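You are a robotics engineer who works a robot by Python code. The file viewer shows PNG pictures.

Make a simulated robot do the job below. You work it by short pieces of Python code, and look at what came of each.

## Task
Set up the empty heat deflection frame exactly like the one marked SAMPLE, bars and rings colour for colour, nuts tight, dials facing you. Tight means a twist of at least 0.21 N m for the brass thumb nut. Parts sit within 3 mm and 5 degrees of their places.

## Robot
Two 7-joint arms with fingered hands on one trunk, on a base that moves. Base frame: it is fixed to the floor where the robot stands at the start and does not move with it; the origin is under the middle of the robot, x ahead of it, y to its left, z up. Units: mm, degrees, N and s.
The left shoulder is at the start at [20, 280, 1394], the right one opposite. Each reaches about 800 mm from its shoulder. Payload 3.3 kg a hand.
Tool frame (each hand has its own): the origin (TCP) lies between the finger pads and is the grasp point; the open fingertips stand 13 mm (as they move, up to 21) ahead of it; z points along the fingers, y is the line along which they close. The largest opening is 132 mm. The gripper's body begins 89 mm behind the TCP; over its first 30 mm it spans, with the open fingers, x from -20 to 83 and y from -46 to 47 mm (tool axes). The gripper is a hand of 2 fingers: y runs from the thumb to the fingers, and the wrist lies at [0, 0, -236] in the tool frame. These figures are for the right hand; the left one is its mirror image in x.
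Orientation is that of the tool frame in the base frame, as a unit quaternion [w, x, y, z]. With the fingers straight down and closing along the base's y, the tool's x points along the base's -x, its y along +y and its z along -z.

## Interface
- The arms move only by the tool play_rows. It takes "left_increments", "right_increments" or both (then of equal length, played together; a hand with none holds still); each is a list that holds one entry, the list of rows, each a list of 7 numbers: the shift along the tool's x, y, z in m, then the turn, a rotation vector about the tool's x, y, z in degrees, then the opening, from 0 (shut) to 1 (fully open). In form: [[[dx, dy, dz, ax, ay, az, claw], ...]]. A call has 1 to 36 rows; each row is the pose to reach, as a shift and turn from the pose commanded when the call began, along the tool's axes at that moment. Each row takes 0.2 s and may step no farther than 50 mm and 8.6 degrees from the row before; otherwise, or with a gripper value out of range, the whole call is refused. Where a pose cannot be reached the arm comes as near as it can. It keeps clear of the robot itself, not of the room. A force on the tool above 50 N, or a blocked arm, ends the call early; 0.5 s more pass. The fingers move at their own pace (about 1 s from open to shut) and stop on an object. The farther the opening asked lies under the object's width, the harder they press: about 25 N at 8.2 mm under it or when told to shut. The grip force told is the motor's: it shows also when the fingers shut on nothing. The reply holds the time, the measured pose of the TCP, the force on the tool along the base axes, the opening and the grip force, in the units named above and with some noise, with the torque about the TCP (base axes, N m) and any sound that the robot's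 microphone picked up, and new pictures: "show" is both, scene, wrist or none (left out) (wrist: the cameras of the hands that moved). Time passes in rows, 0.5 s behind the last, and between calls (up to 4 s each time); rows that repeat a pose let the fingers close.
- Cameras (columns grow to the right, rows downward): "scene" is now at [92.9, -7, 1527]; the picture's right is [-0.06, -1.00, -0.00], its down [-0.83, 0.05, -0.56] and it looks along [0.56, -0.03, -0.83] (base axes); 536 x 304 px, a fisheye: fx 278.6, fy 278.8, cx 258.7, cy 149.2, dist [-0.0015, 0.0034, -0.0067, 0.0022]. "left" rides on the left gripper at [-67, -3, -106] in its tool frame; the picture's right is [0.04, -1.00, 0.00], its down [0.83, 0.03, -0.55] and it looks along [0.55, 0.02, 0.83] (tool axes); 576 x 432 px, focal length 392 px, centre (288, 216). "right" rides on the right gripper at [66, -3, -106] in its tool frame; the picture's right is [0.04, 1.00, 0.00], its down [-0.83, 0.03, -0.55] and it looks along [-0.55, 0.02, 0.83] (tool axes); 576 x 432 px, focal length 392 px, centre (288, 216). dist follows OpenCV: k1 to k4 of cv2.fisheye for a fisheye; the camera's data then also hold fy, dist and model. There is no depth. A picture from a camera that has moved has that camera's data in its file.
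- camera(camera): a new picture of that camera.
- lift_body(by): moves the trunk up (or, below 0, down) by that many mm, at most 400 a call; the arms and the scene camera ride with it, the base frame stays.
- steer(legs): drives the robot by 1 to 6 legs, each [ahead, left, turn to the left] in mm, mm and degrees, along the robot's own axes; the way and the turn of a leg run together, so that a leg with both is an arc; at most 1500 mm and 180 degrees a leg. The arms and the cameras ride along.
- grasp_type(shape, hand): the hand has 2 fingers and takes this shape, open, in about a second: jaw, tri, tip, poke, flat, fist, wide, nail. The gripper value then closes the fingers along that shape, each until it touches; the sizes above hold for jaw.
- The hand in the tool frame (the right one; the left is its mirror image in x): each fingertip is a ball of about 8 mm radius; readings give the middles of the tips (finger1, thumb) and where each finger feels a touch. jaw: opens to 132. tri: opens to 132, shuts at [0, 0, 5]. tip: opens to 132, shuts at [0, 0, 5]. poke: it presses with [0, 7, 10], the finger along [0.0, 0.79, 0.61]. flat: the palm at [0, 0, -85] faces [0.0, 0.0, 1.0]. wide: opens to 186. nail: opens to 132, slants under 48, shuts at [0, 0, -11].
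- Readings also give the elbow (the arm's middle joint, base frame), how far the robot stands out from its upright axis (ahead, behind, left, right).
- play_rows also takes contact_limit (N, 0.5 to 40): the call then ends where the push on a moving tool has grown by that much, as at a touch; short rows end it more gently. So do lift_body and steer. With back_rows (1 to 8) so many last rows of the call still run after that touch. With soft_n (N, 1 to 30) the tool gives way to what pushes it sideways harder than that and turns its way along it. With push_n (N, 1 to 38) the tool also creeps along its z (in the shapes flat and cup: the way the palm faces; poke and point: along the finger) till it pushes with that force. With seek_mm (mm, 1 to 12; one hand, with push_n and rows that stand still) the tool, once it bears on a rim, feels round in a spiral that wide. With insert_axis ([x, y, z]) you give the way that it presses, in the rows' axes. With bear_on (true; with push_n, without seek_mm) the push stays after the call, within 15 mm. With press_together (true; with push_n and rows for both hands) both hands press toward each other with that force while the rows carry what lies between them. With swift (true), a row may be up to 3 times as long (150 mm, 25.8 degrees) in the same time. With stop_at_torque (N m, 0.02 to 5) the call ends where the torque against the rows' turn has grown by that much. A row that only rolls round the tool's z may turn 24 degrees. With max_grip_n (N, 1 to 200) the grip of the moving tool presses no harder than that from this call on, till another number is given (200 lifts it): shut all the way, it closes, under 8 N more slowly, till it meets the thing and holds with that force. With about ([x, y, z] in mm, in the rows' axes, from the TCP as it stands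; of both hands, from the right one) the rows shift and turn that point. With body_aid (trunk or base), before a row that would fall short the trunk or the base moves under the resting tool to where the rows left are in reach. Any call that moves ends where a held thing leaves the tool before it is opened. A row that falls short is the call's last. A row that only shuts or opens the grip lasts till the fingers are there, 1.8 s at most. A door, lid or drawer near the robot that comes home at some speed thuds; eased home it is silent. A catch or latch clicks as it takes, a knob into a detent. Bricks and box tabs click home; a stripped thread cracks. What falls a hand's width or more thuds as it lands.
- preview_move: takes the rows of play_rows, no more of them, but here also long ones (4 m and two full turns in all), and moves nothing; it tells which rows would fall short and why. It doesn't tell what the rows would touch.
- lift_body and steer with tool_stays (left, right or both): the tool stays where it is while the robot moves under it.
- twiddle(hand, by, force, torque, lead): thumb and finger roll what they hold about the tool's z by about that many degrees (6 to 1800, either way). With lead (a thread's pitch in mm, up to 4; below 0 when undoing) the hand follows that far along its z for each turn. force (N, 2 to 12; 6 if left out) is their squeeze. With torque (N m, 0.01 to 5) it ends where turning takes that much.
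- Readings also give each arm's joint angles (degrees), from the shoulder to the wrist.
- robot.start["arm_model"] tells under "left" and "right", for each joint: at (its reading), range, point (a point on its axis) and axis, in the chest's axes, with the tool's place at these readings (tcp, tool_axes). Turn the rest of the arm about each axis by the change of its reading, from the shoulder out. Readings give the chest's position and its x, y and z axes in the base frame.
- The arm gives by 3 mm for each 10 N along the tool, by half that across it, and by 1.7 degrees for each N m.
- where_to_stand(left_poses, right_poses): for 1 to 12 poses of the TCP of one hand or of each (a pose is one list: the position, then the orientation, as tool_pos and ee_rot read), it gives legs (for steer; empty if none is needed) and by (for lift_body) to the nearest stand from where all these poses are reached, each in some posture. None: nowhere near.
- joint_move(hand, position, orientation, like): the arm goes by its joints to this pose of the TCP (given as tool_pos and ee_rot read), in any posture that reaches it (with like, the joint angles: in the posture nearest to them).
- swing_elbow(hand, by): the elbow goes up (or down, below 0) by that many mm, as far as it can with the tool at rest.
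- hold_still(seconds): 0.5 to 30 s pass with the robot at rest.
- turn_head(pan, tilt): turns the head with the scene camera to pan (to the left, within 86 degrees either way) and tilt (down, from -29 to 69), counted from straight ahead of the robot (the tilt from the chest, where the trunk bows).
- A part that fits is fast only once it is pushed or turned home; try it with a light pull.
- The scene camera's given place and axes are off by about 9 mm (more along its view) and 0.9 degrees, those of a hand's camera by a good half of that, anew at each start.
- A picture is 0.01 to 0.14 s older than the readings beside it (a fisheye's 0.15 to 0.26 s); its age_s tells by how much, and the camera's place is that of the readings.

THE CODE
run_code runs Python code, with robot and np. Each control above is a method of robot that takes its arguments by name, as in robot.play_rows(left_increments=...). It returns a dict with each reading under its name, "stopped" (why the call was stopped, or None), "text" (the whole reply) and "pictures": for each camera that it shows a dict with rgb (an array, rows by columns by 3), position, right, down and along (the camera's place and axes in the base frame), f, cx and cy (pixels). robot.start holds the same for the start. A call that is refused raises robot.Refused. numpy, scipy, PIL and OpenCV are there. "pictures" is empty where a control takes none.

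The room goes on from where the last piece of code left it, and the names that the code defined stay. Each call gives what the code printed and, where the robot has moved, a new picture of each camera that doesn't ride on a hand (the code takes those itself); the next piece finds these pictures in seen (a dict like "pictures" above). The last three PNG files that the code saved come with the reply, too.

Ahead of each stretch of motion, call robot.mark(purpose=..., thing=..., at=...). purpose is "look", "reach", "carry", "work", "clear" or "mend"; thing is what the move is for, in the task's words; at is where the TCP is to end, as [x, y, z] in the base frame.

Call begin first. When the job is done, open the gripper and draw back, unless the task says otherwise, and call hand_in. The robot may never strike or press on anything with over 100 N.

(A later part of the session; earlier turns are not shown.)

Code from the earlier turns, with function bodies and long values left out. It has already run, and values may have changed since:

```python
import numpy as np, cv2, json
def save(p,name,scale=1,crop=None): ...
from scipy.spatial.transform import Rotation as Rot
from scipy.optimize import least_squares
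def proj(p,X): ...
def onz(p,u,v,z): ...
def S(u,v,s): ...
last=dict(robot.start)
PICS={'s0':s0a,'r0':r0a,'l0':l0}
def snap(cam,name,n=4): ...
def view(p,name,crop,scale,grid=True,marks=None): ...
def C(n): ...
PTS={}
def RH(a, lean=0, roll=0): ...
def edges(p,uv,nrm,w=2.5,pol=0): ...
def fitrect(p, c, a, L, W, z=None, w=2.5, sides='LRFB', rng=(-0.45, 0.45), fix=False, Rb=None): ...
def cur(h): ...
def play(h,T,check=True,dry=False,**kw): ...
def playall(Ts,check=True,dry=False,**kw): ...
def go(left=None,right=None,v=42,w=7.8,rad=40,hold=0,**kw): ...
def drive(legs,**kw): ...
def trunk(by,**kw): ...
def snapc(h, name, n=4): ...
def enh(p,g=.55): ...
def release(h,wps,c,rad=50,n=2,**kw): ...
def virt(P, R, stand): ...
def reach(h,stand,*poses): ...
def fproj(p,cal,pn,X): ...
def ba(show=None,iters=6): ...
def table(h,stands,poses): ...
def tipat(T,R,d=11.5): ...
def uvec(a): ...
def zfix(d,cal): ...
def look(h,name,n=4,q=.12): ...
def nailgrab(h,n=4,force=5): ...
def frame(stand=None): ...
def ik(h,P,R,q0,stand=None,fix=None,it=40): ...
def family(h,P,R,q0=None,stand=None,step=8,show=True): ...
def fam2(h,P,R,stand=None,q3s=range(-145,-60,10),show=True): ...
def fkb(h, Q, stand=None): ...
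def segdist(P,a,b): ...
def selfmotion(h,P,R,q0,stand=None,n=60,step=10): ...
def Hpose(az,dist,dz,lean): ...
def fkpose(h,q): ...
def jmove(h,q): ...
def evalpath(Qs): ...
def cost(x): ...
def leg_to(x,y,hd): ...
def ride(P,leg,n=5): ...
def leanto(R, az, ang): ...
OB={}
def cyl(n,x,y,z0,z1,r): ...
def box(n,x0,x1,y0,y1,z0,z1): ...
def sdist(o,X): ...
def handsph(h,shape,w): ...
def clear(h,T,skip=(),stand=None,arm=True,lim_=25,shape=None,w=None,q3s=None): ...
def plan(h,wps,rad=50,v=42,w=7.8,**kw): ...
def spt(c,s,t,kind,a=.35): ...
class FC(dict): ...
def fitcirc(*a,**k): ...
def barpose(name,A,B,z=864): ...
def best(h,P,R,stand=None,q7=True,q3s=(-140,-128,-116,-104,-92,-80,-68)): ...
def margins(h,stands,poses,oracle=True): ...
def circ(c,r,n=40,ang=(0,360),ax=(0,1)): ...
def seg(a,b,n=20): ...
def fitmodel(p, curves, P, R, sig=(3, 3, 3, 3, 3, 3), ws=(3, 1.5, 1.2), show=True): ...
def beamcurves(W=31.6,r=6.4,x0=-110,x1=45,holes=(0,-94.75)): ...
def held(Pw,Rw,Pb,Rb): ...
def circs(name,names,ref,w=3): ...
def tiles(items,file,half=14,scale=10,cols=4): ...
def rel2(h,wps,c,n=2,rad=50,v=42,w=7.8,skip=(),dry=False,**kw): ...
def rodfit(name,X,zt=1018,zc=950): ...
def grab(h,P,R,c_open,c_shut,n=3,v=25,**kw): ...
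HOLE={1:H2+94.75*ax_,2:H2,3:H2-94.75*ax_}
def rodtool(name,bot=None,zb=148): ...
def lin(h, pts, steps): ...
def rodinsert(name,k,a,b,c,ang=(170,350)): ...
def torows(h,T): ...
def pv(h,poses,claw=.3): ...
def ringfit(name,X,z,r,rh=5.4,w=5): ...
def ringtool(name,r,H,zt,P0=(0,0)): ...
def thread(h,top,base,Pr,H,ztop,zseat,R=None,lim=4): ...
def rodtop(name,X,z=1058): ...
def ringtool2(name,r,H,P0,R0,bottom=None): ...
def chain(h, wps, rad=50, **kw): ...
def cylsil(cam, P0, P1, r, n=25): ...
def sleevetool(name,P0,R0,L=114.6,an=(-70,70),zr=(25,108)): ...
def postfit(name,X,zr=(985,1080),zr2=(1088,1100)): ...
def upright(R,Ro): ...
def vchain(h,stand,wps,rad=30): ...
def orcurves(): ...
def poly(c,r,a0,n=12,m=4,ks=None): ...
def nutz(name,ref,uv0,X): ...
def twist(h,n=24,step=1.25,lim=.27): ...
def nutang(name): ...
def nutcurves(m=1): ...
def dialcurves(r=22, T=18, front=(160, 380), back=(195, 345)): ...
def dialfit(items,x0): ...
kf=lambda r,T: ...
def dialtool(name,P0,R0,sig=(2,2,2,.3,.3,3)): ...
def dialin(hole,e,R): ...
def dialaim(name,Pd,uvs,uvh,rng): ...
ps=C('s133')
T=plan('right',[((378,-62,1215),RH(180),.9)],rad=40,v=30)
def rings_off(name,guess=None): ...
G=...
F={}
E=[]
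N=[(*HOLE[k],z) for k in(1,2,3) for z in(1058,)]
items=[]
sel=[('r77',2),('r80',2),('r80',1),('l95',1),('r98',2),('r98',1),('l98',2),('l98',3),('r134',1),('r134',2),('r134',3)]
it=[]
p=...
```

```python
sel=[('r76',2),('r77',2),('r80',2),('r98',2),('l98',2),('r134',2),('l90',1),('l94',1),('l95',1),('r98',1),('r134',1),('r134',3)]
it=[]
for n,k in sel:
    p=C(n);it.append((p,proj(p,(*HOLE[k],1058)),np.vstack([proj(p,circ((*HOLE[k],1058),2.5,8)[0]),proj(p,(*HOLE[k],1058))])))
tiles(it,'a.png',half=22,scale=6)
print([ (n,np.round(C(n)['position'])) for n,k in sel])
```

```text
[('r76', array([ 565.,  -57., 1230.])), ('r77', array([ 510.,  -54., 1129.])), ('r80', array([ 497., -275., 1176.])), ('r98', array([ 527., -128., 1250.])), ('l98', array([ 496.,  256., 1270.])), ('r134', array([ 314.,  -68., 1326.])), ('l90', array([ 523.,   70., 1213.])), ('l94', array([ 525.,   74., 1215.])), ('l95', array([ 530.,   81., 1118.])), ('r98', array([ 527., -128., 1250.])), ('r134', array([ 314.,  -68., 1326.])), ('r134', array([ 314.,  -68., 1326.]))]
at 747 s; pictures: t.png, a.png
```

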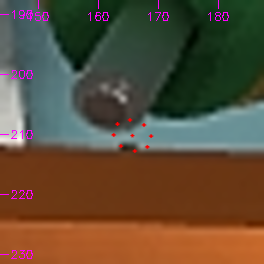

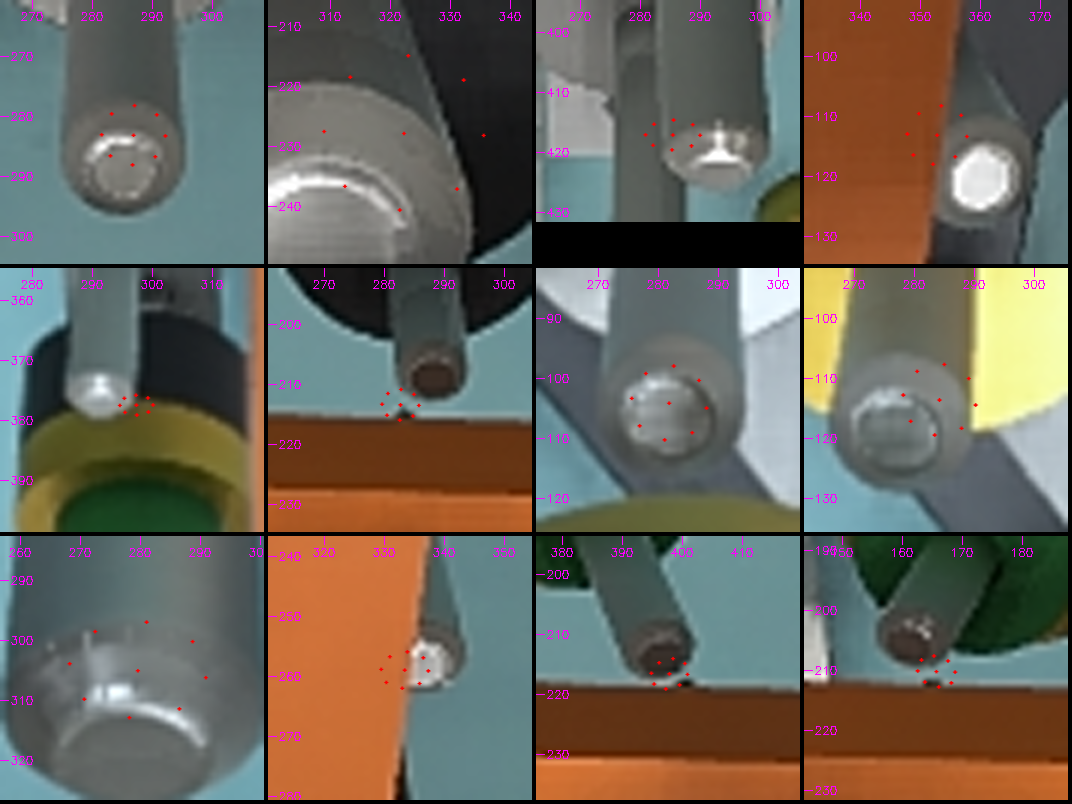

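```python
OB['rodA']=OB['rodA'];print([k for k in OB])
def vpose(X,z,a,az=0.35,gap=8.3):
    R=RH(az,a);ball=np.array([X[0],X[1],z])-gap*uvec(az);return ball-R@[0,0,5.0],R
poses={}
for a in(45,55):
    for k in(1,2,3):
        poses['st%d a%d'%(k,a)]=vpose(HOLE[k],1045,a)
    P_,R_=vpose(HOLE[3],1045,a);poses['back3 %d'%a]=(P_+[-40,0,0],R_)
margins('right',[(72,-10.6,23.6,1378),(72,-10.6,23.6,1470),(-20,-10,23.6,1378),(-30,-40,23.6,1378)],poses,oracle=False)
```

```text
['postL', 'postLcol', 'postR', 'postRcol', 'rackF', 'rackB', 'wall', 'table', 'plate', 'card', 'sup1B', 'sup1F', 'sup2B', 'sup2F', 'sup3B', 'sup3F', 'beam', 'rodA', 'collarA', 'rodB', 'collarB', 'rodC', 'collarC', 'ringsC', 'ringsB', 'sleeveR', 'sleeveL', 'cardL', 'sampleBase', 'sample', 'ringsA', 'orangeTop', 'nutL', 'nutR', 'dialA', 'dialB', 'dialC']
                     st1 a45   st2 a45   st3 a45   back3 45  st1 a55   st2 a55   st3 a55   back3 55 
(72,-10.6,23.6,1378) -2/j6     -1/j6     -2/j4     -5/j4     -4/j6     -5/j6     -37/j5    -27/j5   
(72,-10.6,23.6,1470) 11/j6     12/j6     -26/j5    -25/j5    -10/j5    -14/j5    -12/j5    -12/j5   
(-20,-10,23.6,1378)  9/j6      12/j6     11/j4     -4/j7     10/j6     12/j6     -44/j5    -45/j5   
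(-30,-40,23.6,1378)  13/j6     12/j7     16/j4     -1/j7     0/j2      12/j7     16/j4     -46/j5
at 747 s; pictures: none, as the robot has not moved
```

```python
def vpose(X,z,a,gap=8.3,az=0.3):
    R=RH(az+180,-a);ball=np.array([X[0],X[1],z])-gap*uvec(az);return ball-R@[0,0,5.0],R
poses={}
for a in(25,35):
    for k in(1,2,3):
        poses['st%d a%d'%(k,a)]=vpose(HOLE[k],1028,a)
    P_,R_=vpose(HOLE[3],1028,a);poses['back3 %d'%a]=(P_+[-40,0,0],R_)
margins('right',[(72,-10.6,23.6,1378),(72,-10.6,23.6,1450),(10,-30,23.6,1378)],poses,oracle=False)
for a in(28,35):
    wps=[]
    for k in(1,2,3):
        P_,R_=vpose(HOLE[k],1028,a);wps+=[(P_+[-38,0,0],R_),(P_,R_),(P_+[-38,0,0],R_)]
    chain('right',[((400,-10,1120),RH(180,-a/2))]+wps,rad=5)
```

```text
st1 a25   st2 a25   st3 a25   back3 25  st1 a35   st2 a35   st3 a35   back3 35 
(72,-10.6,23.6,1378) 15/j2     12/j5     2/j4      -5/j4     7/j5      7/j3      -13/j5    -34/j5   
(72,-10.6,23.6,1450) 16/j2     11/j5     9/j5      5/j5      4/j5      6/j5      -12/j5    8/j4     
(10,-30,23.6,1378)   19/j3     18/j5     15/j5     9/j4      13/j5     7/j5      7/j3      1/j5     
right hand would fall short: row 29, 30, 31, 32, 34, 35, 36 (row 29: joint 3, 4 at its end (1 is at the shoulder); short by 6.0 mm and 0.0 degrees; the last pose is in reach with the trunk moved by 50.0 mm; with body_aid the robot looks for a place from which the rows are in reach)
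right hand would fall short: row 13, 16, 17, 18, 19, 22, 26, 27, 28, 29, 30, 31, 32, 33, 34, 35, 36 (row 13: the arm would meet the robot's body; short by 16.0 mm and 3.0 degrees; the last pose is in reach with the trunk moved by 50.0 mm; with body_aid the robot looks for a place from which the rows are in reach)
at 747 s; pictures: scene
```

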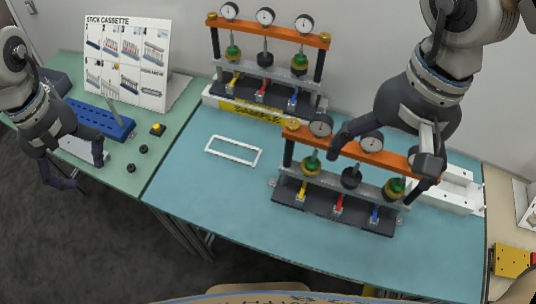

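```python
def vgeo(r,op):
    half=(op+17)/2;return np.sqrt((r+8)**2-half**2)
PUSH={3:(1014,22.9,31),2:(1003,22.9,31),1:(1008.5,16,20)}
for a in(20,23):
    wps=[]
    for k in(3,2,1):
        z,r_,op=PUSH[k];P_,R_=vpose(HOLE[k],z,a,vgeo(r_,op));wps+=[(P_+[-30,0,0],R_,op/132),(P_+[2,0,0],R_,op/132),(P_+[-30,0,0],R_,op/132)]
    wps=[((415,-120,1120),RH(180,-a*.7),.3)]+wps
    T=chain('right',wps,rad=5);clear('right',T,skip=('ringsA','ringsB','ringsC'),arm=False)
```

```text
right hand would fall short: row 7, 8, 9, 10, 11, 12, 13, 14, 15, 16, 17, 18, 19 (row 7: joint 3, 4 at its end (1 is at the shoulder); short by 13.0 mm and 3.0 degrees; another posture of the arm reaches the last pose; with body_aid the robot looks for a place from which the rows are in reach)
near: [(12, 'collarB', 'finger', 24), (13, 'rodA', 'finger', 32), (13, 'sleeveL', 'finger', 32), (14, 'collarA', 'finger', 32), (16, 'orangeTop', 'finger', 32), (18, 'postL', 'finger', 32), (18, 'sleeveR', 'finger', 16), (19, 'rodB', 'finger', 24), (23, 'collarC', 'finger', 16), (23, 'postR', 'finger', 16), (23, 'rodC', 'finger', 16), (25, 'beam', 'finger', 24)]
right hand would fall short: row 6, 7, 8, 9, 10, 11, 12, 13, 14, 15, 16, 17, 18, 19, 20 (row 6: joint 4 at its end (1 is at the shoulder); short by 13.0 mm and 2.0 degrees; another posture of the arm reaches the last pose; with body_aid the robot looks for a place from which the rows are in reach)
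near: [(12, 'collarB', 'finger', 24), (13, 'rodA', 'finger', 32), (14, 'collarA', 'finger', 32), (14, 'sleeveL', 'finger', 32), (19, 'orangeTop', 'finger', 32), (19, 'postL', 'finger', 32), (19, 'rodB', 'finger', 24), (19, 'sleeveR', 'finger', 16), (23, 'collarC', 'finger', 16), (23, 'rodC', 'finger', 16), (24, 'postR', 'finger', 16), (25, 'beam', 'finger', 24)]
at 747 s; pictures: scene
```

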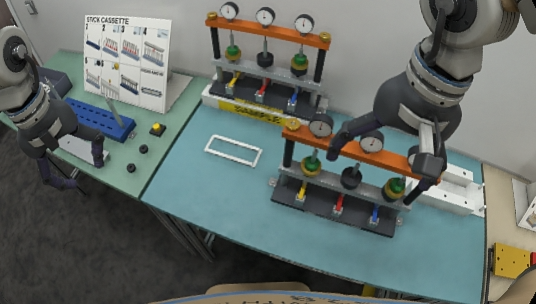

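```python
a=22
def nudgewps(a):
    wps=[]
    for k in(3,2,1):
        z,r_,op=PUSH[k];P_,R_=vpose(HOLE[k],z,a,vgeo(r_,op));wps+=[(P_+[-30,0,0],R_,op/132),(P_+[2,0,0],R_,op/132),(P_+[-30,0,0],R_,op/132)]
    return [((400,-130,1110),RH(180,-a*.7),.3)]+wps+[((378,-63,1215),RH(180),.5)]
x0,y0,h0=last['robot x, y, heading']
for st in[(x0-64,y0-28,h0,1378),(x0-80,y0-20,h0,1378)]:
    print(st,leg_to(*st[:3]));vchain('right',st,nudgewps(a),rad=5)
```

```text
(8.099999999999994, -38.6, 23.6, 1378) [-69.85698760357639, -0.035818344101429034, 0.0]
every row is in reach
(-7.900000000000006, -30.6, 23.6, 1378) [-81.31599901611706, 13.700668013306807, 0.0]
every row is in reach
at 747 s; pictures: scene
```

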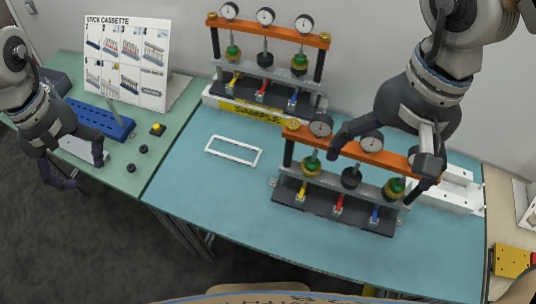

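```python
z,r_,op=PUSH[3];P3,RV=vpose(HOLE[3],z,22,vgeo(r_,op))
robot.mark(purpose='mend',thing='leaning rod and rings of station 3',at=[float(v) for v in P3.round()])
drive([[-70,0,0]])
look('right','r135')
T=plan('right',[((395,-140,1090),RH(180.3,-17),.3),(P3+[-32,-1.8,0],RV,op/132)],rad=50,v=36)
play('right',T)
look('right','r136');p=C('r136')
def silver_edges(n=30):
    e=uvec(90.3);nx=uvec(.3);c=np.array([490.3,-63,0.])
    return [seg(c+nx*dx+e*-150+[0,0,z],c+nx*dx+e*150+[0,0,z],60) for dx,z in((-15.8,969.7),(-15.8,949.7))]
mk=np.vstack([proj(p,c[0]) for c in silver_edges()]+[proj(p,circ((*HOLE[3],zz),rr,24)[0]) for zz,rr in((1018.8,22.9),(1032.6,16),(1058,2.5))]+[proj(p,(*HOLE[3],1062))])
view(p,'a.png',(0,0,576,432),1.8,marks=mk)
```

```text
t 749.1 stopped: None
  left [171.6, 330.3, 1167.0] head -115.16 z [-0.004, -0.0, -1.0] F [-0.3, 0.9, 0.6] T [-0.01, -0.01, 0.03] open 43.5 grip 0.1 q [129.3, 42.0, -115.0, 132.1, -72.8, 22.8, -51.4]
  right [314.3, -90.8, 1214.8] head -179.77 z [-0.002, 0.002, -1.0] F [0.4, -0.1, -0.4] T [0.03, 0.03, -0.02] open 117.9 grip 0.1 q [136.7, 24.9, -105.3, 134.0, -63.2, 33.3, 134.8]
[6.8, -36.8, 23.4] [11.3, -35.0, 1375.0]
r135 cam-read [0.02 0.73 0.13]
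9 rows; every row is in reach
near: [(24, 'ringsC', 'finger', 8)]
t 751.4 stopped: None
  right [438.5, -160.8, 1019.3] head -179.66 z [0.375, 0.003, -0.927] F [-0.8, 0.7, 0.1] T [0.01, 0.0, 0.0] open 30.2 grip 0.1 q [104.0, 28.0, -130.8, 131.7, -67.9, -31.0, 123.5]
  | right joints allow a turn about the tool's z of: [50.0, -290.0]
r136 cam-cmd [ 1.66 -0.38  0.9 ] read-cmd [ 0.96 -1.14  0.66] rot [0.1  0.02 0.09]
at 751 s; pictures: scene, a.png
```

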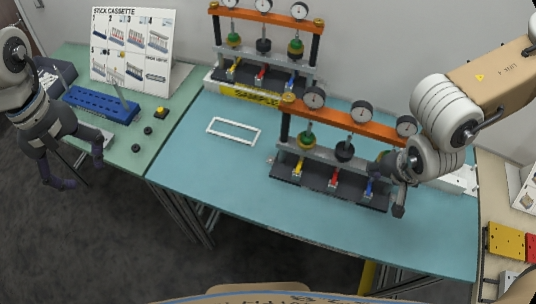

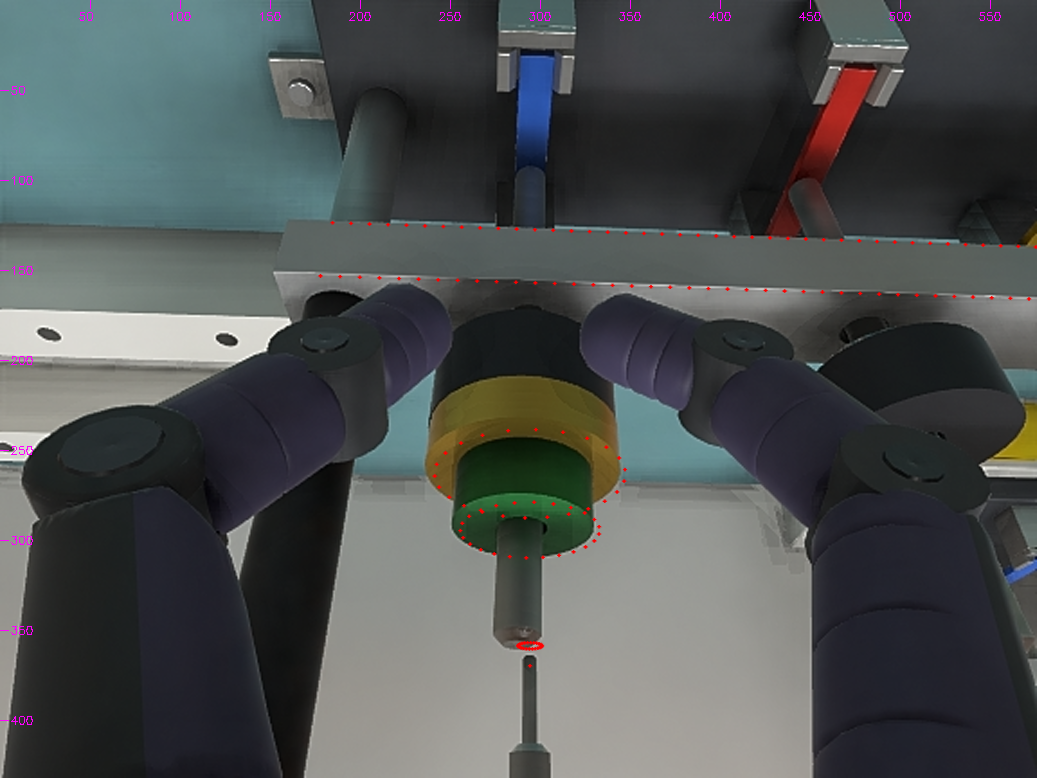

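```python
FC0=np.array([490.3,-63,0.]);FR0=Rot.from_euler('z',.3,degrees=True).as_matrix()
def framecurves():
    c=[seg((dx,-155,z),(dx,155,z),70) for dx,z in((-15.9,969.7),(-15.9,949.7),(15.9,969.7),(-16,1099.7),(-16,1084.7))]
    c+=[seg((-13,s*162,969.7),(13,s*162,969.7),12) for s in(1,-1)]+[seg((-15.9,s*162,952),(-15.9,s*162,967),10) for s in(1,-1)]
    for y in(94.75,0,-94.75): c+=[seg((-45.7,y+s*10.9,878),(-45.7,y+s*10.9,900),10) for s in(1,-1)]+[seg((-45.7,y-8,874),(-45.7,y+8,874),8)]
    return [(X-[0,0,970],T_) for X,T_ in c]
def framepose(name):
    p=C(name);P_,R_,uv=fitmodel(p,framecurves(),FC0+[0,0,970],FR0,sig=(2,2,1.2,.2,.2,.25),ws=(4,2.5,1.5),show=False)
    q=dict(p);M=FR0@R_.T;q['position']=M@(p['position']-P_)+FC0+[0,0,970]
    for k in('right','down','along'): q[k]=M@p[k]
    print(name,'frame at',P_,np.degrees(Rot.from_matrix(FR0.T@R_).as_rotvec()));return q,P_-(FC0+[0,0,970]),uv
AX={k:(FC0+FR0@[0,y,0])[:2] for k,y in((1,94.75),(2,0),(3,-94.75))}
RINGS={'y1':(1,22.9,999,10.5),'g1':(1,16,1012.7,13.7),'b2':(2,22.9,1008.1,19.6),'y3':(3,22.9,1018.6,10.5),'g3':(3,16,1032.3,13.7)}
def ringmulti(qs,key,off=(0,0),zs=.8):
    k,r_,zt,H=RINGS[key];x0=np.r_[AX[k]+off,zt];x=x0.copy()
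    def pts(x,p):
        cam=p['position']-x;az=np.degrees(np.arctan2(cam[1],cam[0]))
        cs=[circ((0,0,0),r_,40,ang=(az-85,az+85)),circ((0,0,-H),r_,30,ang=(az-65,az+65)),circ((0,0,0),r_,10,ang=(az+90,az+130)),circ((0,0,0),r_,10,ang=(az-130,az-90))]+cylsil(cam,(0,0,-H+2),(0,0,-2),r_,8)
        return np.vstack([c[0] for c in cs])+x,np.vstack([c[1] for c in cs])
    for w in(5,2.5,1.5):
        D=[]
        for p in qs:
            X,Tn=pts(x,p);uv=proj(p,X);t=proj(p,X+.1*Tn)-uv;nr=np.c_[t[:,1],-t[:,0]];nr/=np.linalg.norm(nr,axis=1)[:,None];E,g=edges(p,uv,nr,w);D.append((E,nr,g>3))
        f=lambda x:np.concatenate([((proj(p,pts(x,p)[0])-E)*nr).sum(1)[m]/.5 for p,(E,nr,m) in zip(qs,D)]+[(x-x0)/np.array([5,5,zs/6])])
        o=least_squares(f,x,loss='cauchy');x=o.x
    print(key,'offset',x[:2]-AX[k],'top z %.1f'%x[2],'res %.2f'%(np.median(abs(o.fun))*.5));return x,[proj(p,pts(x,p)[0]) for p in qs]
Q={n:framepose(n) for n in('r134','r135','r136')}
for key,off in(('y3',(-3,-2)),('g3',(-3,-2))):
    for ns in(['r134'],['r135'],['r136'],['r134','r135','r136']):
        x,U=ringmulti([Q[n][0] for n in ns],key,off,zs=.8 if len(ns)==1 else 20)
for key,off in(('b2',(-3,2.5)),('g1',(-2,-1.3)),('y1',(-1.4,-1))): ringmulti([Q[n][0] for n in('r134','r135')],key,off)
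view(C('r136'),'a.png',(150,0,450,400),2.6,marks=np.vstack([Q['r136'][2],U[2]]))
```

```text
r134 frame at [490.7  -62.75 969.74] [-0.12  0.16 -0.08]
r135 frame at [490.42 -63.43 969.43] [-0.08  0.26 -0.09]
r136 frame at [489.78 -63.41 969.83] [0.25 0.15 0.07]
y3 offset [-3.42 -2.15] top z 1018.6 res 0.14
y3 offset [-3.51 -1.74] top z 1018.6 res 0.14
y3 offset [-3.37 -1.38] top z 1018.6 res 0.31
y3 offset [-3.83 -1.64] top z 1019.0 res 0.27
g3 offset [-3.   -2.21] top z 1032.3 res 0.30
g3 offset [-3.07 -1.87] top z 1032.3 res 0.21
g3 offset [-2.06 -1.09] top z 1032.4 res 0.31
g3 offset [-3.76 -1.6 ] top z 1033.3 res 0.32
b2 offset [-3.01  2.47] top z 1008.1 res 0.30
g1 offset [-2.45 -1.53] top z 1012.7 res 0.24
y1 offset [-1.88 -1.22] top z 999.0 res 0.20
at 751 s; pictures: a.png
```

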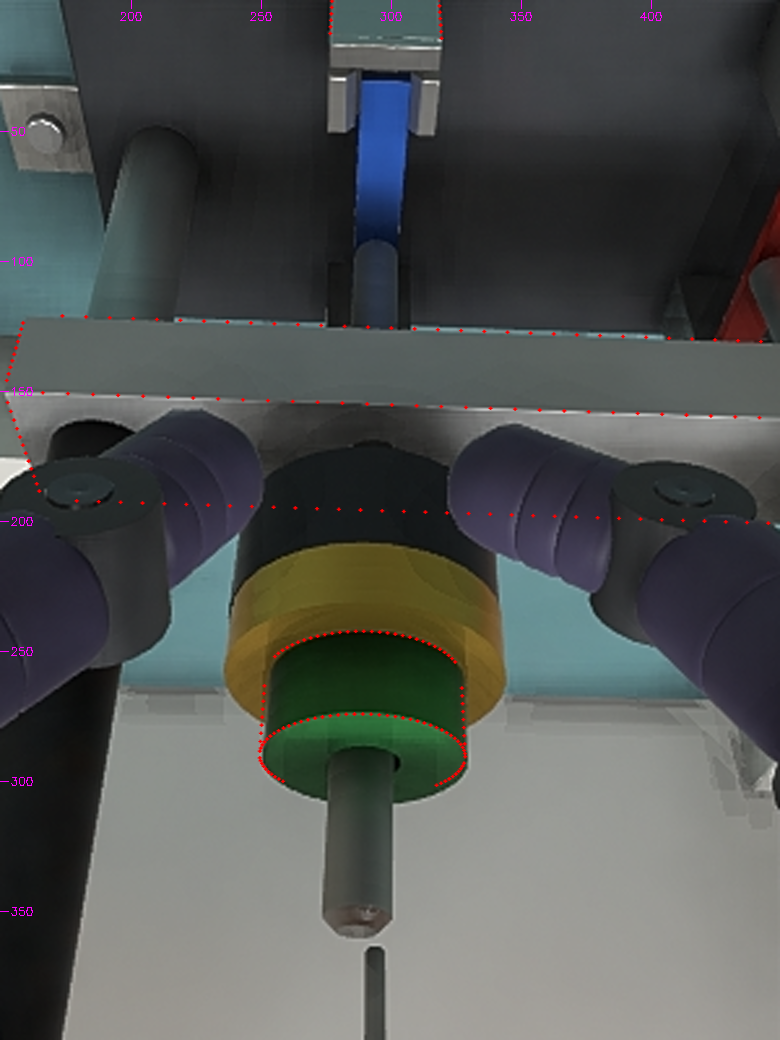

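```python
def vtarget(k,off,dfr,z,r_,R):
    tips=np.array(last['right_fingertips']);half=(tips[0,1]-tips[1,1])/2;gap=np.sqrt((r_+8)**2-half**2);mid=tips.mean(0)*[0,1,1]
    return np.r_[AX[k]+dfr[:2]+off,z+dfr[2]]-gap*uvec(.3)-R@mid
print(last['right_fingertips'])
P,R=cur('right');d=Q['r136'][1]
A=vtarget(3,(-3.4,-1.7),d,1013.5,22.9,R);B=vtarget(3,(0.3,0.1),d,1013.5,22.9,R);print(P,A,B)
r=play('right',lin('right',[(A+[-4,0,0],None),(A,None),(B,None),(B,None)],[5,2,1.2,1]),contact_limit=10)
look('right','r137');Q['r137']=framepose('r137')
for key in('y3','g3'): x,U=ringmulti([Q['r137'][0]],key,(-1,0))
p=Q['r137'][0];view(p,'a.png',(150,0,450,432),2.4,marks=np.vstack([U[0],proj(p,[(*AX[3],1058),(*AX[3],904.5)])]))
```

```text
[[0.8, 16.3, 2.0], [0.1, -21.9, 2.4]]
[ 438.4  -159.99 1019.12] [ 461.75 -157.19 1015.38] [ 465.45 -155.39 1015.38]
t 753.8 stopped: None
  right [463.8, -155.3, 1015.0] head -179.68 z [0.375, 0.005, -0.927] F [-0.8, -0.1, 0.7] T [-0.01, 0.02, -0.01] open 30.2 grip 0.1 q [101.3, 32.6, -126.2, 125.4, -68.3, -29.5, 113.6]
  | right joints allow a turn about the tool's z of: [60.0, -290.0]
r137 cam-cmd [-0.69  0.26 -0.23] read-cmd [-1.65  0.09 -0.38] rot [ 0.01  0.03 -0.06]
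r137 frame at [491.16 -63.42 968.68] [ 0.09 -0.42  0.02]
y3 offset [-4.31  0.12] top z 1020.8 res 0.26
g3 offset [-2.67  0.59] top z 1034.1 res 0.25
at 754 s; pictures: scene, a.png
```

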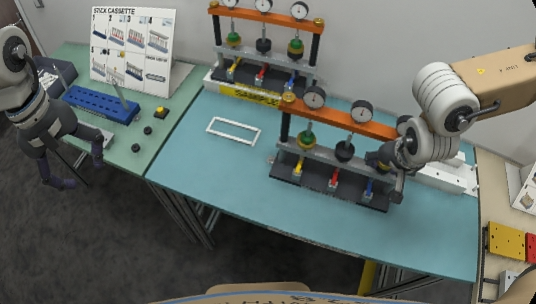

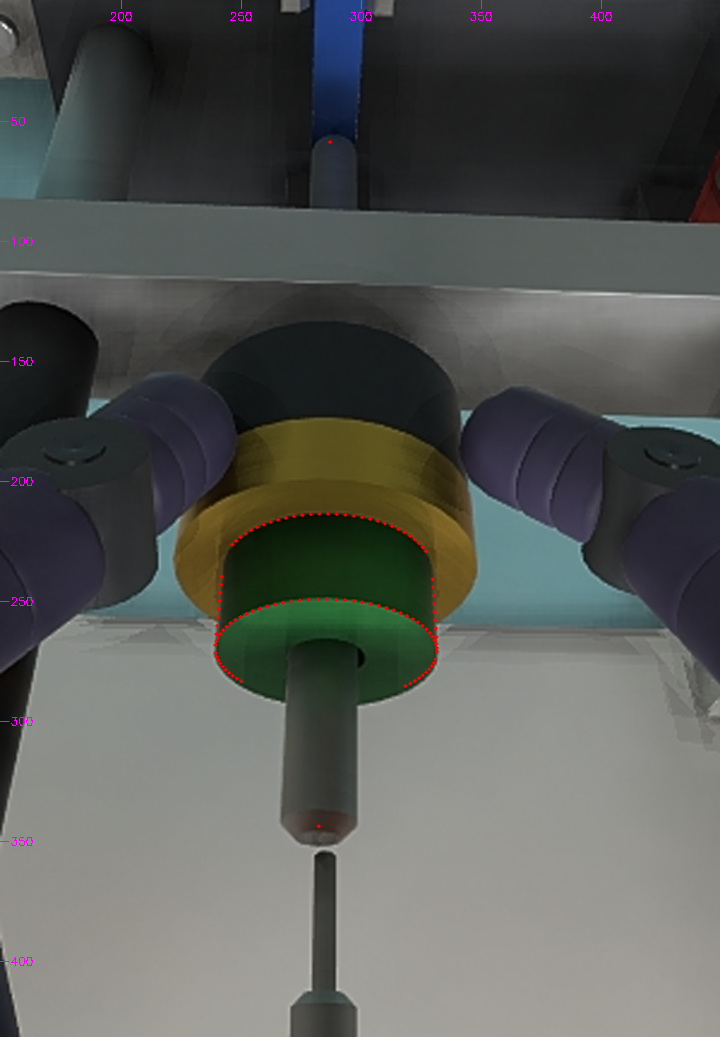

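```python
print(last['right_fingertips'],last.get('right_opening'))
def shifted(name,d):
    q=dict(C(name));q['position']=q['position']-d;return q
q=shifted('r137',d)
for key in('y3','g3'): x,U=ringmulti([q],key,(-2,0),zs=.3)
P,R=cur('right');print(P,[P+R@np.array(t)-d-np.r_[AX[3],0] for t in last['right_fingertips']])
mk=np.vstack([proj(q,c[0]@FR0.T+FC0+[0,0,970]) for c in framecurves()[:2]]+U)
view(q,'a.png',(190,40,400,370),3,marks=mk)
```

```text
[[0.0, 23.8, 4.9], [0.3, -23.7, 5.5]] 30.2
y3 offset [-2.33  0.13] top z 1018.6 res 0.22
g3 offset [-1.18  0.52] top z 1032.3 res 0.25
[ 465.   -155.29 1015.25] [array([ -23.58,   26.69, 1010.92]), array([ -23.36,  -20.81, 1010.16])]
at 754 s; pictures: a.png
```

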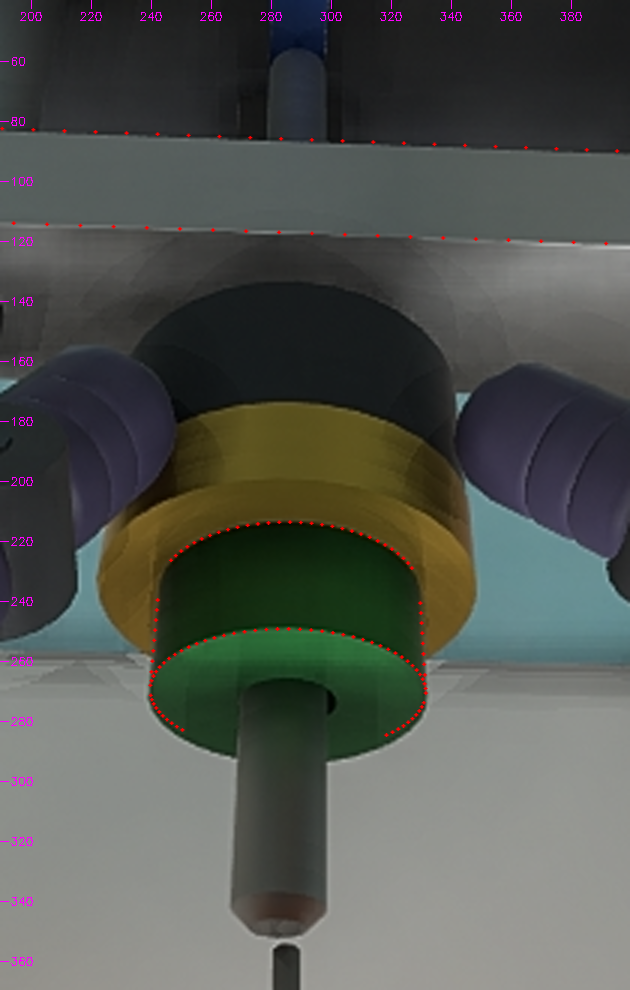

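```python
r=play('right',lin('right',[(P+[1.5,-2.7,1.5],None),(P+[4.7,-2.9,1.5],None)],[1.7,1.1]),contact_limit=10)
look('right','r138');q=shifted('r138',d)
for key in('y3','g3'): x,U=ringmulti([q],key,(-1,0),zs=.3)
P,R=cur('right');print(P,[P+R@np.array(t)-d-np.r_[AX[3],0] for t in last['right_fingertips']])
def rodends(q,k,uvb):
    f=fitcirc(q,onz(q,*uvb,907),5,w=2.5,ang=(110,250),fixr=True);print('rod foot offset',f['X'][:2]-AX[k],f['rms']);return f
f=rodends(q,3,proj(q,(*AX[3]+[1,0],907)))
mk=np.vstack([proj(q,c[0]@FR0.T+FC0+[0,0,970]) for c in framecurves()[:2]]+U+[f['E']])
view(q,'a.png',(190,30,400,390),2.8,marks=mk)
```

```text
t 755.5 stopped: None
  right [467.2, -159.0, 1016.4] head -179.78 z [0.373, 0.003, -0.928] F [-1.3, 1.1, 0.0] T [-0.04, 0.0, -0.02] open 30.2 grip 0.1 q [101.5, 33.6, -126.2, 124.9, -67.9, -29.2, 112.1]
  | right_touch: [[-4.8, 19.6, 6.2], [-3.0, -18.7, 10.0]]
  | right joints allow a turn about the tool's z of: [60.0, -280.0]
r138 cam-cmd [-1.64  0.31  0.27] read-cmd [-2.5  -0.81 -0.35] rot [0.02 0.09 0.03]
y3 offset [-2.54 -0.41] top z 1019.8 res 0.25
g3 offset [-0.52  0.06] top z 1032.7 res 0.23
[ 468.86 -158.18 1016.8 ] [array([ -19.74,   23.8 , 1012.48]), array([ -19.5,  -23.7, 1011.7])]
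rod foot offset [2.48 0.75] 0.10421904053561962
at 755 s; pictures: scene, a.png
```

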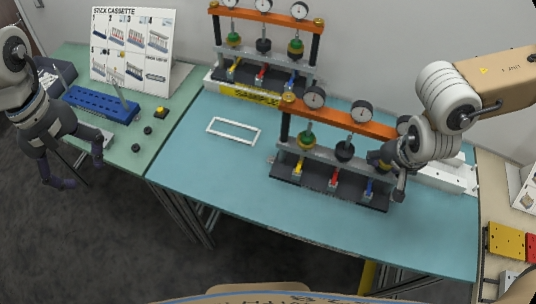

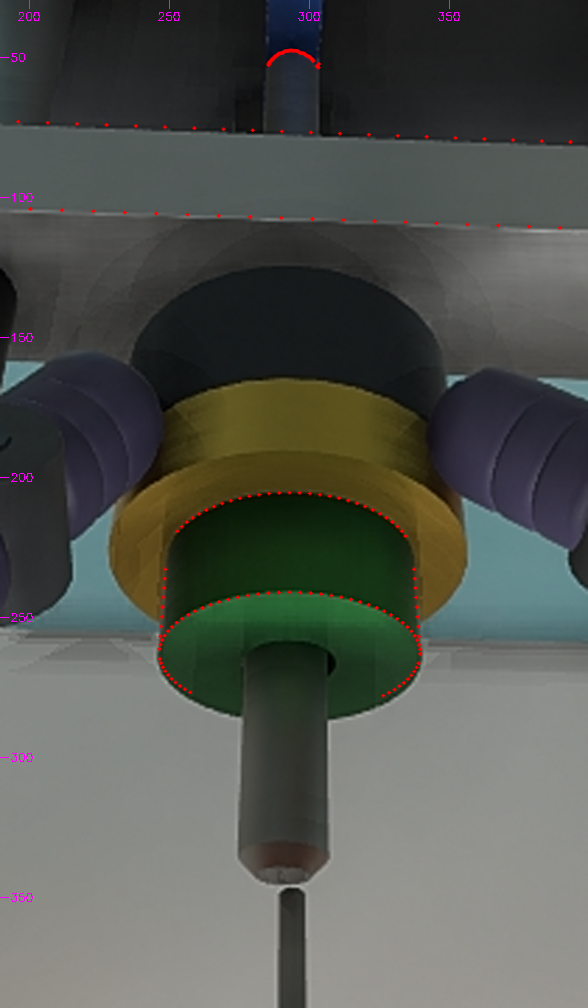

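```python
def silverfix(name,d):
    # shift along x so that the silver beam's two front edges match
    q=shifted(name,d);cs=framecurves()[:2]
    P_,R_,uv=fitmodel(q,cs,FC0+[0,0,970],FR0,sig=(3,.01,.3,.05,.001,.1),ws=(4,2),show=False);dd=P_-FC0-[0,0,970];return shifted(name,d+dd),dd
for n in('r136','r137','r138'):
    q,dd=silverfix(n,d);print(n,dd);f=rodends(q,3,proj(q,(*AX[3]+[2,0],907)))
    for key in('y3','g3'): ringmulti([q],key,(-2,0),zs=.05)
q,dd=silverfix('r136',d);f=rodends(q,2,proj(q,(*AX[2]+[2,-2],907)))
q,dd=silverfix('r138',d);f=rodends(q,3,proj(q,(*AX[3]+[2,0],907)))
view(q,'a.png',(270,25,320,85),14,marks=np.vstack([f['E'],proj(q,circ((*AX[3],907),5,24)[0])]))
```

```text
r136 [ 0.02 -0.    0.01]
rod foot offset [1.88 0.83] 0.09740601947428772
y3 offset [-3.64 -1.64] top z 1018.6 res 0.26
g3 offset [-2.39 -1.42] top z 1032.3 res 0.36
r137 [ 2.68  0.   -2.81]
rod foot offset [1.69 1.11] 0.0652622776427434
y3 offset [-1.72  0.42] top z 1018.6 res 0.54
g3 offset [0.42 0.37] top z 1032.3 res 0.60
r138 [ 0.71  0.   -0.15]
rod foot offset [1.86 0.75] 0.10392515002840097
y3 offset [-1.75 -0.23] top z 1018.6 res 0.31
g3 offset [-0.45  0.13] top z 1032.3 res 0.16
rod foot offset [ 2.49 -1.58] 0.11767649611424844
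rod foot offset [1.86 0.75] 0.10392515002840097
at 755 s; pictures: a.png
```

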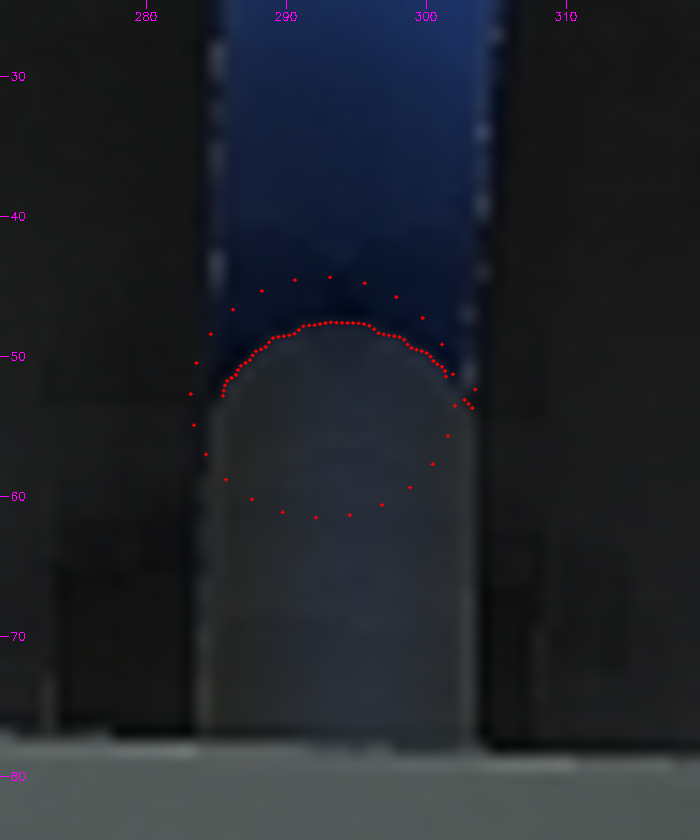

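```python
P,R=cur('right')
r=play('right',lin('right',[(P+[2.8,.8,0],None)],[1.0]),contact_limit=10)
look('right','r139');q,dd=silverfix('r139',d);print(dd)
f=rodends(q,3,proj(q,(*AX[3]+[1,0],907)))
for key in('y3','g3'): x,U=ringmulti([q],key,(0,0),zs=.05)
view(q,'a.png',(190,20,400,390),2.8,marks=np.vstack(U+[f['E']]))
```

```text
t 756.4 stopped: None
  right [471.4, -158.3, 1015.9] head -179.66 z [0.373, 0.003, -0.928] F [-1.3, -1.2, 0.8] T [-0.01, 0.02, -0.02] open 32.2 grip 0.0 q [101.5, 33.9, -126.1, 124.2, -67.6, -28.9, 111.0]
  | right_touch: [[-4.9, 19.2, 6.8], [-3.1, -19.8, 9.3]]
  | right joints allow a turn about the tool's z of: [60.0, -280.0]
r139 cam-cmd [-0.2  -0.82 -0.54] read-cmd [-0.26 -0.92 -0.9 ] rot [-0.1  -0.06  0.01]
[ 0.79  0.   -0.63]
rod foot offset [0.33 0.7 ] 0.08347006428163461
y3 offset [1.83 0.58] top z 1018.6 res 0.42
g3 offset [3.53 0.91] top z 1032.3 res 0.43
at 756 s; pictures: scene, a.png
```

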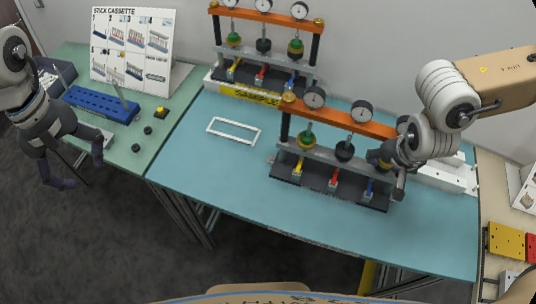

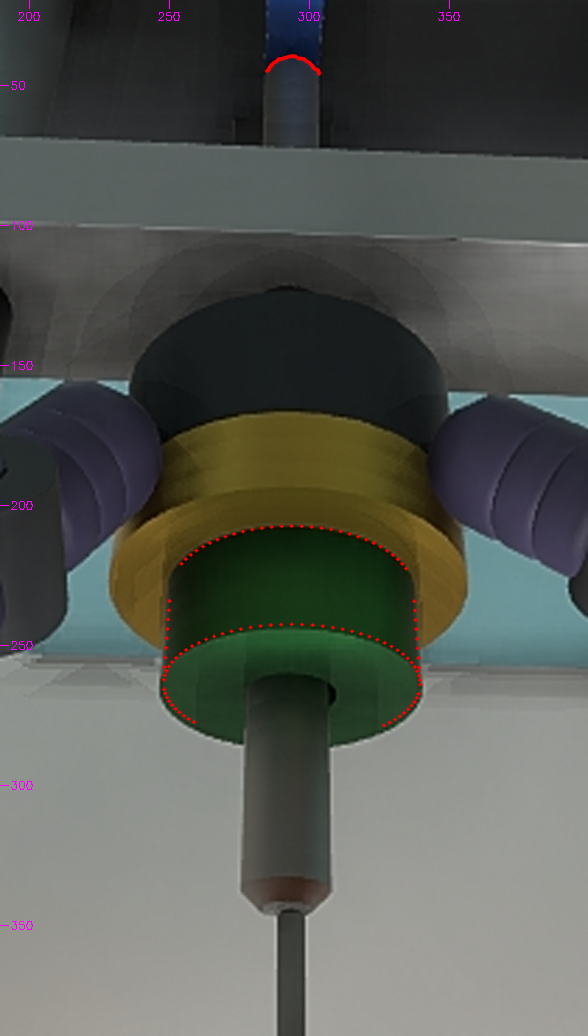

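```python
P,R=cur('right');RV=R
P2,_=vpose(HOLE[2],1003,22,19.5)
robot.mark(purpose='mend',thing='leaning rod and ring of station 2',at=[float(v) for v in P2.round()])
T=plan('right',[(P+[-34,0,2],R),(P2+[-36,-30,3],R),(P2+[-26,2.4,0],R)],rad=[12,14],v=22,skip=('ringsC','ringsB'))
play('right',T)
look('right','r140');Q['r140']=framepose('r140');q,d=Q['r140'][:2]
print(last['right_fingertips'])
for k,o in((2,(2,-2)),(3,(0,0)),(1,(1,1))): f=rodends(q,k,proj(q,(*AX[k]+o,907)))
x,U=ringmulti([q],'b2',(-3,2.5),zs=.05)
view(q,'a.png',(0,0,576,432),1.8,marks=np.vstack(U+[proj(q,[(*AX[k],1058) for k in(1,2,3)])]))
```

```text
9 rows; every row is in reach
near: [(15, 'sleeveR', 'finger', 0), (20, 'collarC', 'finger', 0), (20, 'orangeTop', 'finger', 0), (20, 'postR', 'finger', 0), (20, 'rodC', 'finger', 0)]
t 758.4 stopped: None
  right [442.5, -59.6, 1008.0] head -179.64 z [0.373, 0.001, -0.928] F [1.2, 0.3, 0.2] T [0.01, -0.01, 0.02] open 30.7 grip 0.1 q [98.2, 12.3, -121.1, 113.3, -71.9, -22.6, 123.9]
  | right joints allow a turn about the tool's z of: [50.0, -300.0]
r140 cam-cmd [0.97 1.59 0.33] read-cmd [-0.43  1.11  0.36] rot [-0.05  0.04 -0.  ]
r140 frame at [489.6  -63.9  969.73] [0.1  0.11 0.12]
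[[0.3, 23.1, 5.2], [-0.2, -23.6, 4.1]]
rod foot offset [ 2.39 -2.24] 0.10536935085232285
rod foot offset [0.2  0.15] 0.07602515611475853
rod foot offset [1.65 0.65] 0.09054424681512027
b2 offset [-3.46  2.64] top z 1008.1 res 0.44
at 758 s; pictures: scene, a.png
```

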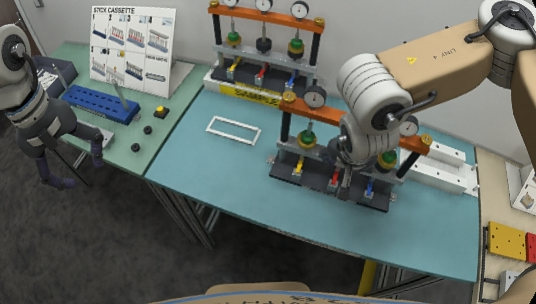

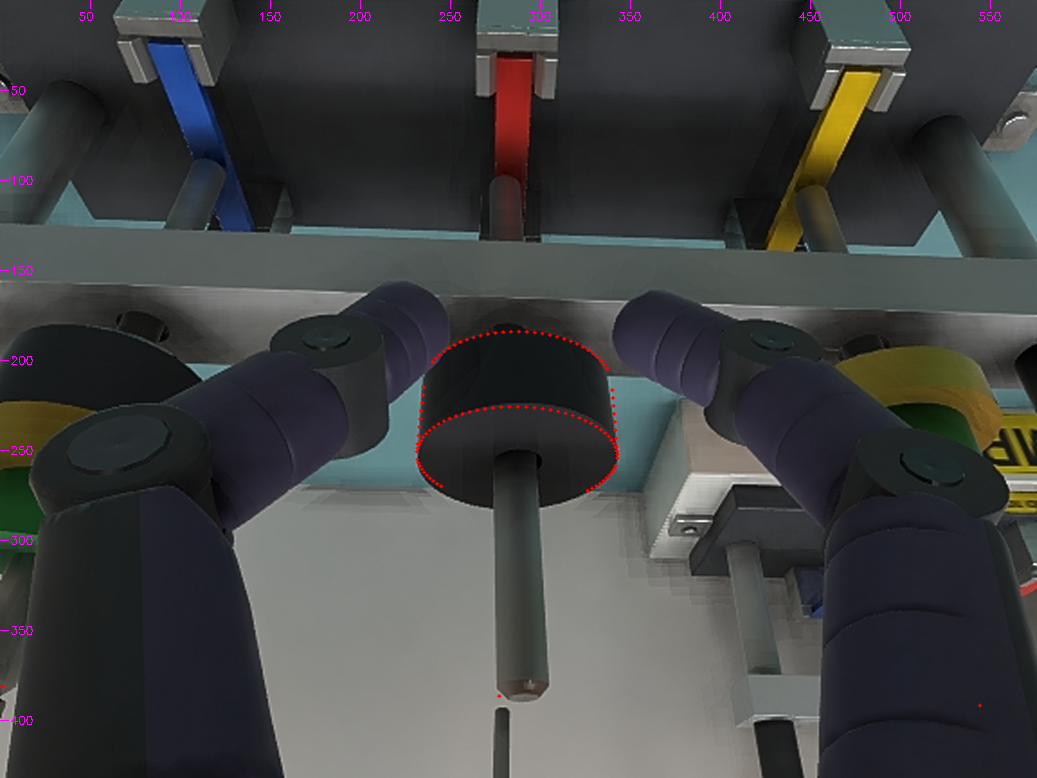

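```python
P,R=cur('right')
A=vtarget(2,(-3.2,2.6),d,1002.5,22.9,R);B=vtarget(2,(1.3,-1.0),d,1002.5,22.9,R);print(P,A,B)
r=play('right',lin('right',[(A+[-4,0,0],None),(A,None),(B,None)],[5,2,1.2]),contact_limit=10)
look('right','r141');q,dd=silverfix('r141',d);print(dd)
f=rodends(q,2,proj(q,(*AX[2]+[.5,-.5],907)))
x,U=ringmulti([q],'b2',(0,0),zs=.05)
view(q,'a.png',(190,20,400,420),2.6,marks=np.vstack(U+[f['E'],proj(q,[(*AX[2],1058)])]))
```

```text
[ 443.2   -60.06 1007.79] [ 464.43  -61.16 1006.55] [ 468.93  -64.76 1006.55]
t 761.1 stopped: None
  right [468.8, -64.3, 1006.9] head -179.78 z [0.375, 0.003, -0.927] F [-0.1, 0.4, -0.1] T [-0.01, 0.02, -0.03] open 33.0 grip 0.1 q [98.1, 15.9, -121.7, 109.5, -69.1, -22.2, 116.2]
  | right_touch: [[-4.3, 19.1, 7.1], -]
  | right joints allow a turn about the tool's z of: [60.0, -290.0]
r141 cam-cmd [ 1.19 -0.1  -0.3 ] read-cmd [-0.13  0.46  0.35] rot [ 0.17 -0.1  -0.06]
[ 1.98  0.   -2.3 ]
rod foot offset [ 1.07 -0.16] 0.0822319742481025
b2 offset [0.25 1.51] top z 1008.1 res 0.43
at 761 s; pictures: scene, a.png
```

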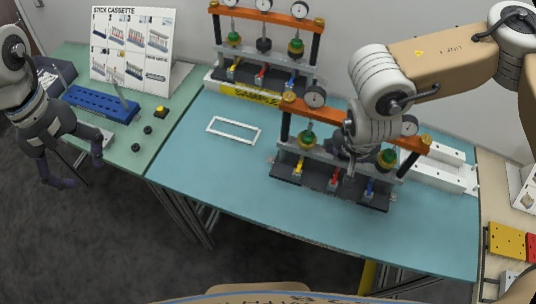

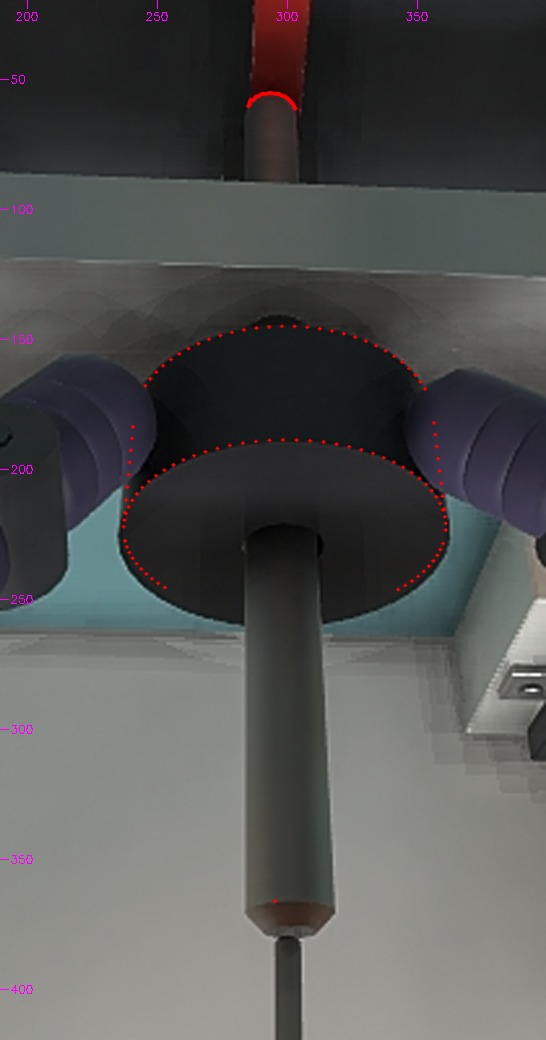

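```python
def localfix(name,d,k,py=0):
    q=shifted(name,d);cam=q['position']-FC0-[0,0,970];yk={1:94.75,2:0,3:-94.75}[k]
    cs=framecurves()[:2]
    P_,R_,uv=fitmodel(q,cs,FC0+[0,0,970],FR0,sig=(3,.001,.001,.05,.001,.1),ws=(4,2),show=False);d1=d+P_-FC0-[0,0,970];q=shifted(name,d1)
    z0,z1=1063,1070;X0=np.r_[AX[k],0.];cs=cylsil(q['position']-X0,(0,0,z0),(0,0,z1),1.5,14)
    P_,R_,uv=fitmodel(q,cs,X0,np.eye(3),sig=(.001,3,.001,.001,.001,.001),ws=(6,3,2),show=False);dy=P_[1]-X0[1]
    print(name,'x fix %.2f'%(d1-d)[0],'plunger y %.2f'%dy);return shifted(name,d1+[0,dy-py,0])
q=localfix('r140',d,2);f=rodends(q,2,proj(q,(*AX[2]+[2,-2],907)))
q=localfix('r141',d,2);f=rodends(q,2,proj(q,(*AX[2]+[1,-1.5],907)));x,U=ringmulti([q],'b2',(0,0),zs=1.5)
P,R=cur('right');print(last['right_fingertips'])
view(q,'a.png',(260,20,340,170),7,marks=np.vstack([proj(q,circ((*AX[2],907),5,24)[0]),proj(q,circ((*AX[2],969.7),6.4,24)[0])]))
```

```text
r140 x fix 0.04 plunger y 0.46
rod foot offset [ 2.23 -2.58] 0.10367981063492814
r141 x fix 0.13 plunger y 1.28
rod foot offset [ 1.42 -1.54] 0.07977693573388939
b2 offset [-1.03 -0.07] top z 1008.7 res 0.31
[[-0.1, 25.1, 4.5], [-0.2, -23.6, 4.1]]
at 761 s; pictures: a.png
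```

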